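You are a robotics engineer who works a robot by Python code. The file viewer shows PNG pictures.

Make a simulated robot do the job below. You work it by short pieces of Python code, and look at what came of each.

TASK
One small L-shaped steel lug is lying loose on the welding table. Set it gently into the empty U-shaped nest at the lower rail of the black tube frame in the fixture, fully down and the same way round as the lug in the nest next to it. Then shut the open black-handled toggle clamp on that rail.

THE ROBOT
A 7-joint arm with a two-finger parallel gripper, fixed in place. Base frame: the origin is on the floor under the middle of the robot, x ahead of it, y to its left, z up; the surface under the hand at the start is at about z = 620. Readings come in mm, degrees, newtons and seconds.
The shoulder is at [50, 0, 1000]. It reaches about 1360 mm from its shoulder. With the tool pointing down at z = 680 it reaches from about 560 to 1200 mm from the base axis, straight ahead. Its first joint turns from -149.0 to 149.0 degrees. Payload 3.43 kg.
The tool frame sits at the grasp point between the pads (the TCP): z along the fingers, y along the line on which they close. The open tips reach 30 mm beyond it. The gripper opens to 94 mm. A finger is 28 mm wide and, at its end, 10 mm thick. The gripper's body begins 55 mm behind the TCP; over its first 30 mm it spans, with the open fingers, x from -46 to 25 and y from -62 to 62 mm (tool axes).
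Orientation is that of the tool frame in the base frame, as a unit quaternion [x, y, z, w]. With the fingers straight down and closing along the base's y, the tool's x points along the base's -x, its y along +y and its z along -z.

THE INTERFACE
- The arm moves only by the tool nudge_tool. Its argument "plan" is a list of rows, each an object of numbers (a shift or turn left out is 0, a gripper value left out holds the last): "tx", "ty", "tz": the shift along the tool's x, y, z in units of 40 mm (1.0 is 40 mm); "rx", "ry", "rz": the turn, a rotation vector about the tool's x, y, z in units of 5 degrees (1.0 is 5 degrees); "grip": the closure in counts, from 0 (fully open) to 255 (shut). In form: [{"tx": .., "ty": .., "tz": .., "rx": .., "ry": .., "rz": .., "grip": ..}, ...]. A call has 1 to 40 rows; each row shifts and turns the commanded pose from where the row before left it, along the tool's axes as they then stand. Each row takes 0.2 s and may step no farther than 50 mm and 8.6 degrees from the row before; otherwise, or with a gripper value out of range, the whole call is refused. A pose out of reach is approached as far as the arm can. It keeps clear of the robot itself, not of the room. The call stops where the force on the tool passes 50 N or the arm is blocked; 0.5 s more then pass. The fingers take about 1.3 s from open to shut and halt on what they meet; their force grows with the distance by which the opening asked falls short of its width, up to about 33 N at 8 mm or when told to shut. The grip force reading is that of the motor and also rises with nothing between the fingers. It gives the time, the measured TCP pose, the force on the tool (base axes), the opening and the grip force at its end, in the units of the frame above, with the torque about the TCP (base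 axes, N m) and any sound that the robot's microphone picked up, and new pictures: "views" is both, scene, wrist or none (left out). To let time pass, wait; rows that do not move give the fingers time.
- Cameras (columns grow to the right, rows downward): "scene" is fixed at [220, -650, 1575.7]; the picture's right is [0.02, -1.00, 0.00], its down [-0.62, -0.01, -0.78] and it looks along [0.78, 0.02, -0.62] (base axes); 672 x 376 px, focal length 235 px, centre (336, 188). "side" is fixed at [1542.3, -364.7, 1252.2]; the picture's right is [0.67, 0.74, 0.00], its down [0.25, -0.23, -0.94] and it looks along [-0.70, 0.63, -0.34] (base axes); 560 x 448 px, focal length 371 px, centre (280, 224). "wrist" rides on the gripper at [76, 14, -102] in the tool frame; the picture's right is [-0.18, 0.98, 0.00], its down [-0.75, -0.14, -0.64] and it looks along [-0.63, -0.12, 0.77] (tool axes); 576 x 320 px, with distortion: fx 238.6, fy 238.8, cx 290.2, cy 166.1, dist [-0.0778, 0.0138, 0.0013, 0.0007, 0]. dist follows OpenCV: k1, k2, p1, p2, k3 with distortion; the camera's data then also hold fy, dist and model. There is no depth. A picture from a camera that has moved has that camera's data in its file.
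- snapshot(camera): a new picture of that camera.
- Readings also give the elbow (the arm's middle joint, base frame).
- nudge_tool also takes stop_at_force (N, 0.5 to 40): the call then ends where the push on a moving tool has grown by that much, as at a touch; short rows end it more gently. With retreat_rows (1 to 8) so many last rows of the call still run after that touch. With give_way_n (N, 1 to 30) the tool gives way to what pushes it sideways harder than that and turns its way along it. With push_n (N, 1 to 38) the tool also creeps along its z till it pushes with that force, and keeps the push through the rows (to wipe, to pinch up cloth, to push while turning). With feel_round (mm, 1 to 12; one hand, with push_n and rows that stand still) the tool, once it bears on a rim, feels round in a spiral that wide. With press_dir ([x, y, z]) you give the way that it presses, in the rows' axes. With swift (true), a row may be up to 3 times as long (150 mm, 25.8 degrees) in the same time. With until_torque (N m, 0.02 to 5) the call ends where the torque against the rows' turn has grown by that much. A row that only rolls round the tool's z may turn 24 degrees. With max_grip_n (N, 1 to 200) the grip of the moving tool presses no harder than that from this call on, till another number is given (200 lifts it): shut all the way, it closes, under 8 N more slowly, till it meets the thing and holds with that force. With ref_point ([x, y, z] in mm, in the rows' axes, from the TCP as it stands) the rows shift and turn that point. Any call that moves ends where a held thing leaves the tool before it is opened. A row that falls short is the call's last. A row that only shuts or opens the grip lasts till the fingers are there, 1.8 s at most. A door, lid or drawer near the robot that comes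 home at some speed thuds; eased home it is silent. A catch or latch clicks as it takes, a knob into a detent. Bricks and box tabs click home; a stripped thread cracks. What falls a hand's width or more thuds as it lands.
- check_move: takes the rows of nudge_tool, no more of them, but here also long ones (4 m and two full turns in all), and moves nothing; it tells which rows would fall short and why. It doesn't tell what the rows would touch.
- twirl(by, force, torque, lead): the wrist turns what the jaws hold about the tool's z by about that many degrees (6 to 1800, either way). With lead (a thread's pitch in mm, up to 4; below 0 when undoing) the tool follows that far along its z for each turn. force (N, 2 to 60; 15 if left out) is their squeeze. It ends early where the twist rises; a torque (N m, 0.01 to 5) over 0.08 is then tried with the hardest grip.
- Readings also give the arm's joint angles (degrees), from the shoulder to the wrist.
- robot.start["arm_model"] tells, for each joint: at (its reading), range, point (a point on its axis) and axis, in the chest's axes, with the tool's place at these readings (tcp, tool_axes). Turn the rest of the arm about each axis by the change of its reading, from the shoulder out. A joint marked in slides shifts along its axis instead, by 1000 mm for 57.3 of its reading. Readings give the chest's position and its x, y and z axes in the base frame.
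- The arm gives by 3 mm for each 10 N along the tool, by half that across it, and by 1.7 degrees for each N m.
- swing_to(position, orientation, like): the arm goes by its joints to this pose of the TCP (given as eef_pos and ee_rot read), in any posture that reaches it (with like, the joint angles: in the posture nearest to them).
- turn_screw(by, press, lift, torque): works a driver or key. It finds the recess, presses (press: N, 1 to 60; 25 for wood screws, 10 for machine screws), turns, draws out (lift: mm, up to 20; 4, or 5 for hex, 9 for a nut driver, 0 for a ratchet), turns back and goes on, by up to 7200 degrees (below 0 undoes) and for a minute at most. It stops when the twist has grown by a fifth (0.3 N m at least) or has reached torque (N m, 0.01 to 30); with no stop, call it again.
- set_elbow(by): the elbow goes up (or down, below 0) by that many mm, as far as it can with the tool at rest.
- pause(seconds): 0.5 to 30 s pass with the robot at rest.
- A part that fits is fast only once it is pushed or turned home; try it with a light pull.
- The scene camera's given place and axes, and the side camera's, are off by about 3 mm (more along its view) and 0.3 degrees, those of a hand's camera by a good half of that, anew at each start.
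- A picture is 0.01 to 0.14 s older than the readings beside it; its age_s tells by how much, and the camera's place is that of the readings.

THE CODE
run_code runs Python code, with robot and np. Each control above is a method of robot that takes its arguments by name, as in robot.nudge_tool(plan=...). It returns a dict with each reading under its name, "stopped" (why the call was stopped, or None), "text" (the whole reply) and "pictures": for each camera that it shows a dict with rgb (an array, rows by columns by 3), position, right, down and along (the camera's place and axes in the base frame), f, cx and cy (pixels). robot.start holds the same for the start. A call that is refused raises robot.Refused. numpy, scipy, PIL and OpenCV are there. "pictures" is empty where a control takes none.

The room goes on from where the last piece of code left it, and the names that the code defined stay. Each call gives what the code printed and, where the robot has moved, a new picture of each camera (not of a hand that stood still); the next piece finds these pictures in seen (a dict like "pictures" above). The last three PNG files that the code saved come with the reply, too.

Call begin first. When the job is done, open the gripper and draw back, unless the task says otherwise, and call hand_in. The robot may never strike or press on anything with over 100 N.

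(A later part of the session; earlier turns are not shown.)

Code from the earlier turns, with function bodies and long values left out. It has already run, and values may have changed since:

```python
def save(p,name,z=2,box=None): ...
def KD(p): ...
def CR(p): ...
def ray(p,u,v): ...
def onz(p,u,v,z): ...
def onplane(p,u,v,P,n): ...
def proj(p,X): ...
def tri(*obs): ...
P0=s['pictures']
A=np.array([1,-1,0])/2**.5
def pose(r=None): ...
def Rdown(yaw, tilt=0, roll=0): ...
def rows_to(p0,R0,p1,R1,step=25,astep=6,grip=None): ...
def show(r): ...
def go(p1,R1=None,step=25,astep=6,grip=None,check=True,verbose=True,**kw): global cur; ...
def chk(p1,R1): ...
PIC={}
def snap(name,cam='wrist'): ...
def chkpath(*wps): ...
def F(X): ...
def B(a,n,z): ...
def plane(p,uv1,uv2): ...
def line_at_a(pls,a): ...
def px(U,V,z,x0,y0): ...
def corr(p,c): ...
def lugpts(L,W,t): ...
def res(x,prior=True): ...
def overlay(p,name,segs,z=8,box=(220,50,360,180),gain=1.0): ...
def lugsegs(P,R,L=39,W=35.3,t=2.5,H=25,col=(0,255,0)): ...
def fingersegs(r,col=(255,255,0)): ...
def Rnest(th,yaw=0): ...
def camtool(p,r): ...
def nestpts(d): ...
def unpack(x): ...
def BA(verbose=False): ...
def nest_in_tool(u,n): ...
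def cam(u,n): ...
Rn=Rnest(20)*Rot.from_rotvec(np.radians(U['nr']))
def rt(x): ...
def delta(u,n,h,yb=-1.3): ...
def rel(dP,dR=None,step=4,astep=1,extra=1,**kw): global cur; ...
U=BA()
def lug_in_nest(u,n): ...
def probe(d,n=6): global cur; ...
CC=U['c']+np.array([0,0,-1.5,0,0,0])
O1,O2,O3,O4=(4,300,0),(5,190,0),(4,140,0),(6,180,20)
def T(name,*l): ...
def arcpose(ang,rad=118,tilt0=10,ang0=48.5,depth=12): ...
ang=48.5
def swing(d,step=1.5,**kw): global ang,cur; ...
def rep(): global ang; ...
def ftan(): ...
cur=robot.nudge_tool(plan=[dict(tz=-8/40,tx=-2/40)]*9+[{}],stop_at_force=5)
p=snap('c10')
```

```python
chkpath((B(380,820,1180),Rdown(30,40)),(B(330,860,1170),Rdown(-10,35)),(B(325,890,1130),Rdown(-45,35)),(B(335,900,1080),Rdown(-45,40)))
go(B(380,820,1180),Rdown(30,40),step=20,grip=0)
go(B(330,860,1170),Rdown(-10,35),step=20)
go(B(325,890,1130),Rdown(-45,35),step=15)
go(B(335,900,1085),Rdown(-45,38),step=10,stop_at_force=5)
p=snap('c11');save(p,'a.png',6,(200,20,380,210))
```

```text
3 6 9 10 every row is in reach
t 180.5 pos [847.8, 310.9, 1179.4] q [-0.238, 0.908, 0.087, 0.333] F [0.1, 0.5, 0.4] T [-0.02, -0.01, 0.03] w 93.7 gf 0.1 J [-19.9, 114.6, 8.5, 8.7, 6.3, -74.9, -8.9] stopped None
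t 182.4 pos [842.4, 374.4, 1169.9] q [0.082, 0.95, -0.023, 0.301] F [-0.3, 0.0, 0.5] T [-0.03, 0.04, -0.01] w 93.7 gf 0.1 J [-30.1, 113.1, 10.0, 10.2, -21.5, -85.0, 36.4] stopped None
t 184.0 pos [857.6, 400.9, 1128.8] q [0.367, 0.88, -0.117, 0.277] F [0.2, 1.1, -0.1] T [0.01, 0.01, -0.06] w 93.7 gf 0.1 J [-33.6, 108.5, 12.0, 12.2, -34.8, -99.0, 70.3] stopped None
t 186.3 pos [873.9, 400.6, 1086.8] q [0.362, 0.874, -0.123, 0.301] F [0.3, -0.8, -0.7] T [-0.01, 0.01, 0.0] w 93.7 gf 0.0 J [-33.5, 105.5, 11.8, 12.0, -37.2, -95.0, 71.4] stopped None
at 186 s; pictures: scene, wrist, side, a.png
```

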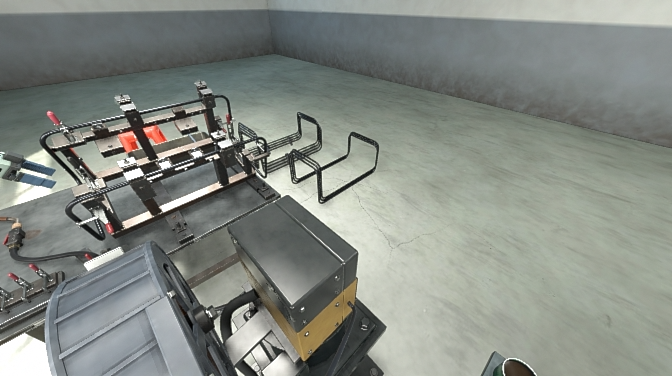

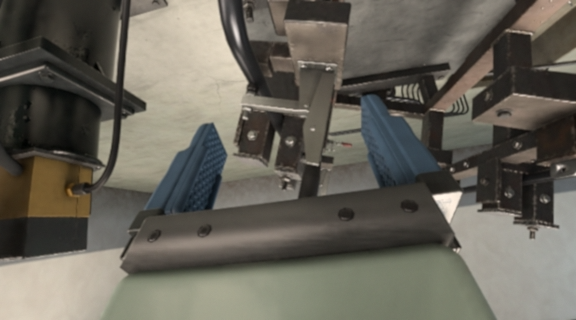

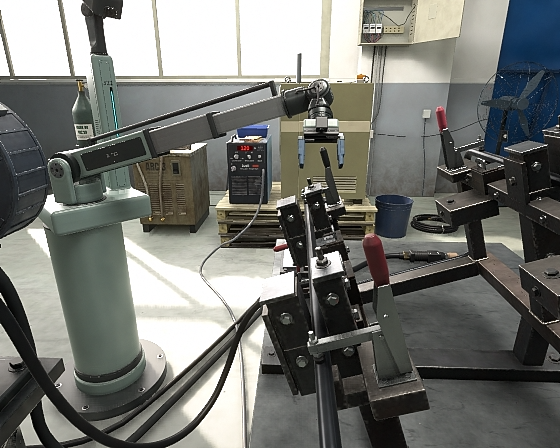

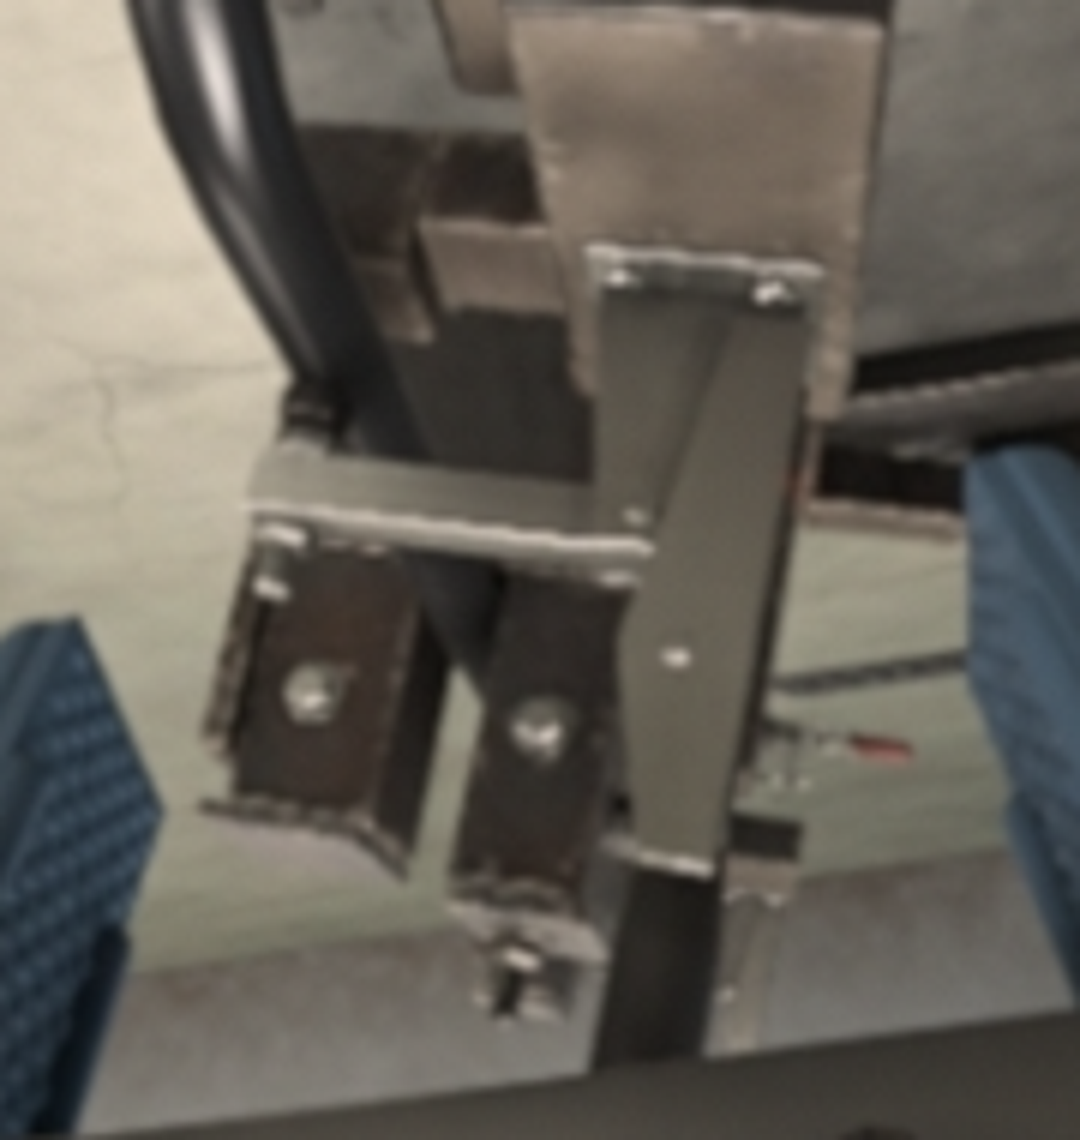

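```python
c=corr(PIC['c11'],CC);O=(6,200,20)
def pp(uv,a): return F(onplane(c,*px(*uv,*O),B(a,0,0),A))
def angl(u1,u2,a):
    d=pp(u2,a)-pp(u1,a);return np.degrees(np.arctan2(d[2],d[1])),np.linalg.norm(d)
print('handle back edge',angl((806,325),(713,866),418))
print('handle mid',angl((768,318),(675,860),418))
print('base',angl((588,248),(825,268),410))
print('plate',angl((510,12),(885,30),370))
print('arm',angl((250,505),(590,541),423))
print('pad',pp((318,385),426.5),'tube centre',F(U['nP']+Rn.apply([0,-50.65,3.5])))
c=corr(PIC['c4'],CC);O=O4
print('open: back edge',angl((420,300),(862,640),418),'mid',angl((390,324),(840,664),418))
for nm,u1,u2 in [('red back edge',(940,1160),(760,475))]:
    d=F(onplane(P0['side'],295+u2[0]/8,225+u2[1]/8,B(1030,0,0),A))-F(onplane(P0['side'],295+u1[0]/8,225+u1[1]/8,B(1030,0,0),A));print(nm,np.degrees(np.arctan2(d[2],d[1])))
```

```text
handle back edge (np.float64(107.92085216369635), np.float64(90.297275776279))
handle mid (np.float64(107.57960620849393), np.float64(90.90734811325595))
base (np.float64(17.74892212888394), np.float64(37.914988419566654))
plate (np.float64(17.308433891405056), np.float64(50.7552673851199))
arm (np.float64(17.35091855566162), np.float64(58.834034523635296))
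pad [426.5  861.46 978.  ] tube centre [682.21 866.28 969.31]
open: back edge (np.float64(49.624923159052585), np.float64(90.87634258891319)) mid (np.float64(48.72324067051964), np.float64(91.65735804788717))
red back edge 108.30935142456607
at 186 s; pictures: none, as the robot has not moved
```

```python
chkpath((B(315,880,1150),Rdown(-45,35)),(B(340,790,1190),Rdown(0,30)),(B(520,780,1190),Rdown(45,20)),(B(690,850,1130),Rdown(45,17)),(B(680,720,1170),Rdown(45,15)))
go(B(315,880,1150),Rdown(-45,35),step=15)
go(B(340,790,1190),Rdown(0,30),step=20)
go(B(520,780,1190),Rdown(45,20),step=20)
go(B(690,830,1170),Rdown(45,17),step=20)
go(B(690,870,1090),Rdown(45,17),step=15)
p=snap('f1');save(p,'a.png',5,(120,20,360,160))
go(B(690,830,1160),Rdown(45,17),step=20)
go(B(660,700,1170),Rdown(45,15),step=20)
cur=robot.pause(seconds=2);show(cur)
save(snap('sf','side'),'b.png',4,(250,120,420,440))
```

```text
2 6 10 14 17 every row is in reach
t 187.8 pos [845.7, 399.4, 1148.7] q [0.363, 0.881, -0.116, 0.28] F [-0.1, 0.1, -0.4] T [-0.01, 0.01, -0.01] w 93.7 gf 0.1 J [-34.0, 110.0, 11.8, 12.0, -35.0, -100.0, 69.3] stopped None
t 189.9 pos [797.8, 318.1, 1190.2] q [-0.003, 0.966, 0.0, 0.258] F [-1.3, 0.9, 0.0] T [0.02, -0.01, 0.01] w 93.7 gf 0.1 J [-26.1, 116.7, 8.8, 8.9, -12.5, -89.4, 22.8] stopped None
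t 192.5 pos [919.5, 181.5, 1189.7] q [-0.374, 0.911, 0.069, 0.158] F [-0.6, -0.3, 0.1] T [0.04, -0.02, 0.0] w 93.7 gf 0.1 J [-9.2, 114.4, 11.8, 12.0, 11.7, -98.1, -32.1] stopped None
t 194.8 pos [1075.1, 100.6, 1170.8] q [-0.377, 0.915, 0.054, 0.135] F [0.0, 0.4, -0.8] T [0.0, 0.03, 0.0] w 93.7 gf 0.0 J [-3.5, 110.2, 15.7, 15.8, 11.0, -97.1, -38.8] stopped None
t 196.4 pos [1102.8, 127.1, 1089.6] q [-0.38, 0.913, 0.059, 0.138] F [0.0, 0.2, 0.4] T [0.0, -0.02, 0.03] w 93.7 gf 0.0 J [-4.7, 105.5, 15.7, 15.9, 11.2, -92.2, -38.9] stopped None
t 197.7 pos [1074.3, 99.6, 1161.5] q [-0.377, 0.914, 0.053, 0.137] F [0.0, 0.1, 1.3] T [0.02, 0.0, -0.01] w 93.7 gf 0.1 J [-3.4, 109.7, 15.6, 15.7, 10.9, -96.4, -38.9] stopped None
t 199.6 pos [963.8, 27.9, 1167.2] q [-0.383, 0.914, 0.051, 0.124] F [-0.5, 0.4, -0.3] T [0.01, -0.02, -0.02] w 93.7 gf 0.1 J [0.7, 112.4, 12.7, 12.9, 11.2, -101.3, -42.8] stopped None
t 201.6 pos [963.6, 28.0, 1167.4] q [-0.383, 0.914, 0.051, 0.124] F [0.3, 0.5, -0.5] T [0.0, 0.01, 0.02] w 93.7 gf 0.1 J [0.7, 112.4, 12.7, 12.9, 11.1, -101.4, -42.8] stopped None
at 202 s; pictures: scene, wrist, side, a.png, b.png
```

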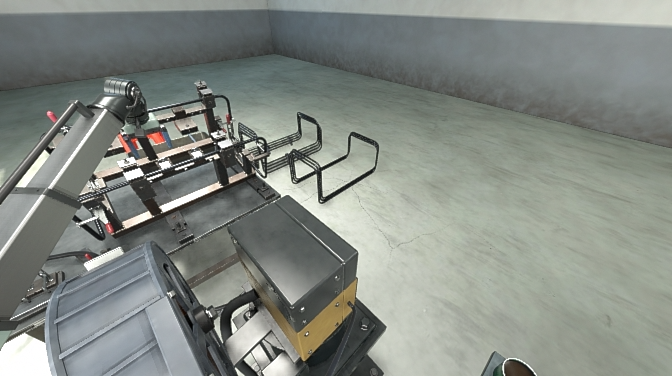

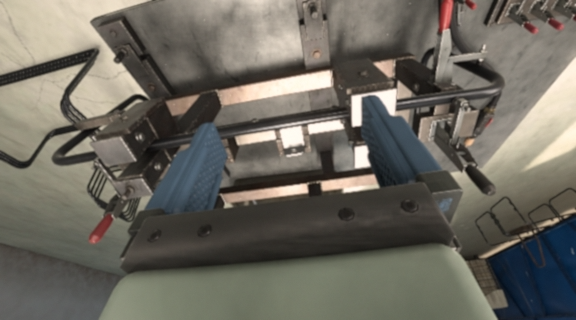

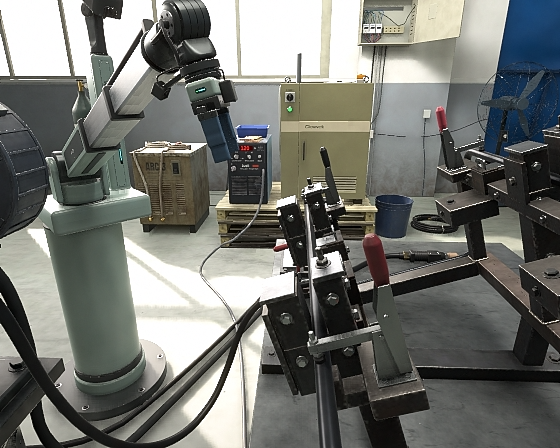

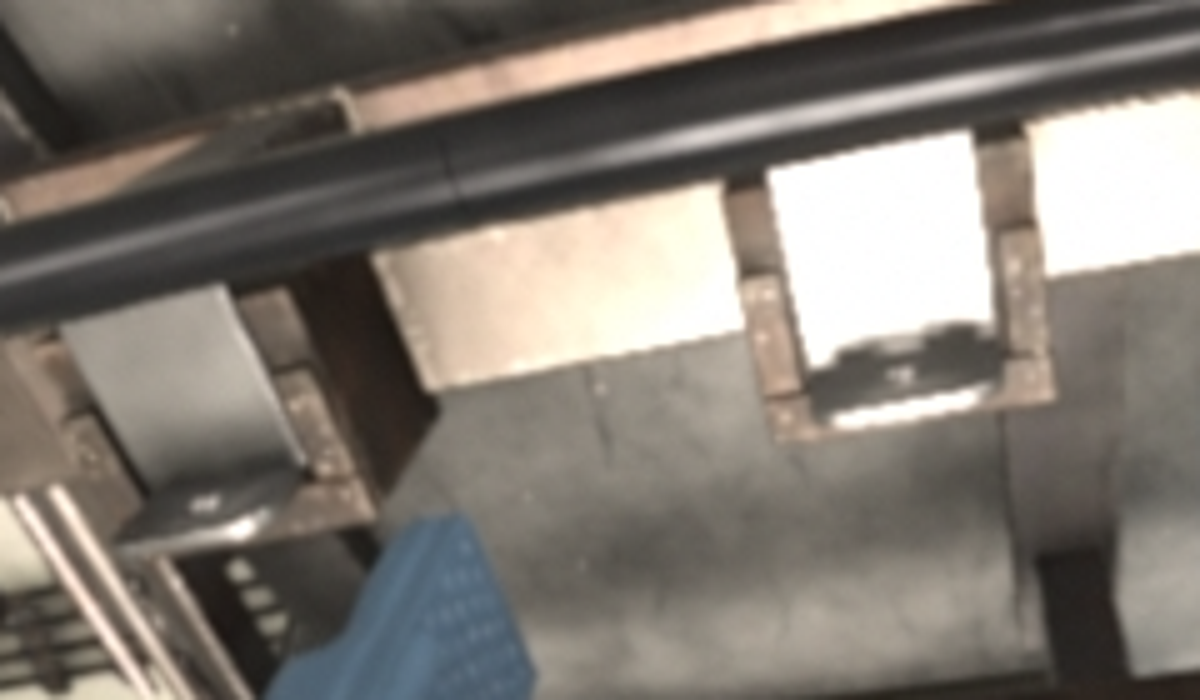

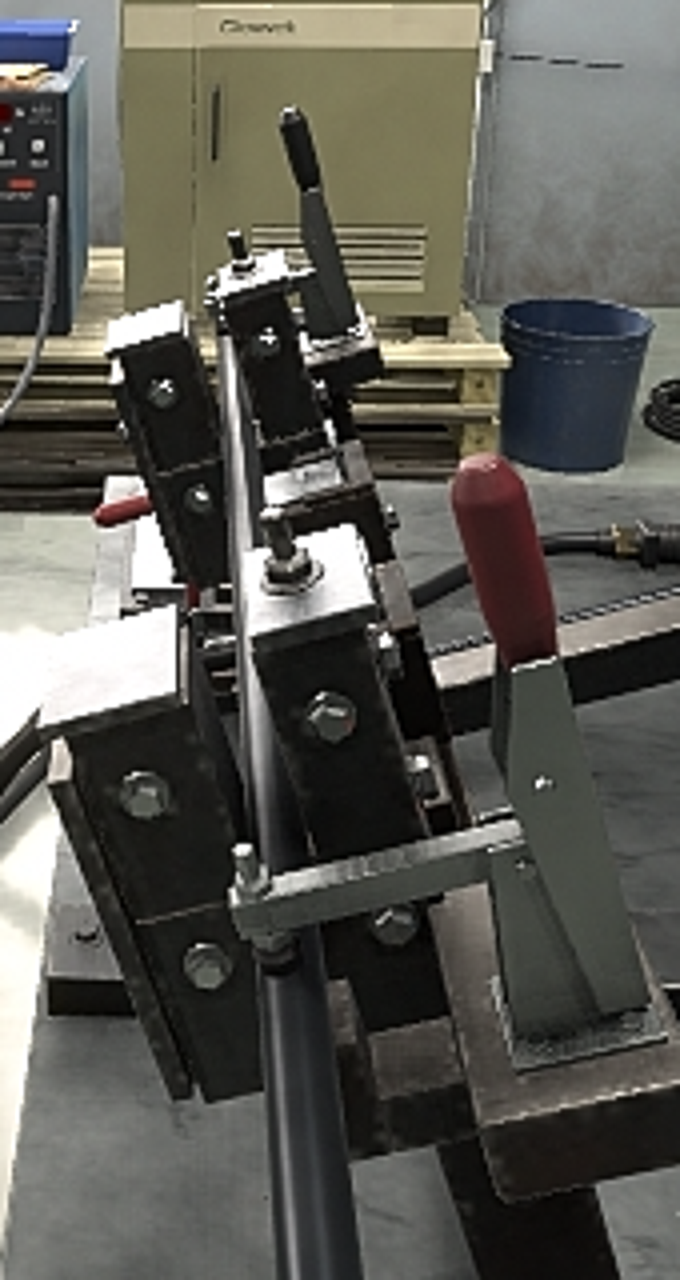

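Request:
hand_in()

```text
Handed in.
```

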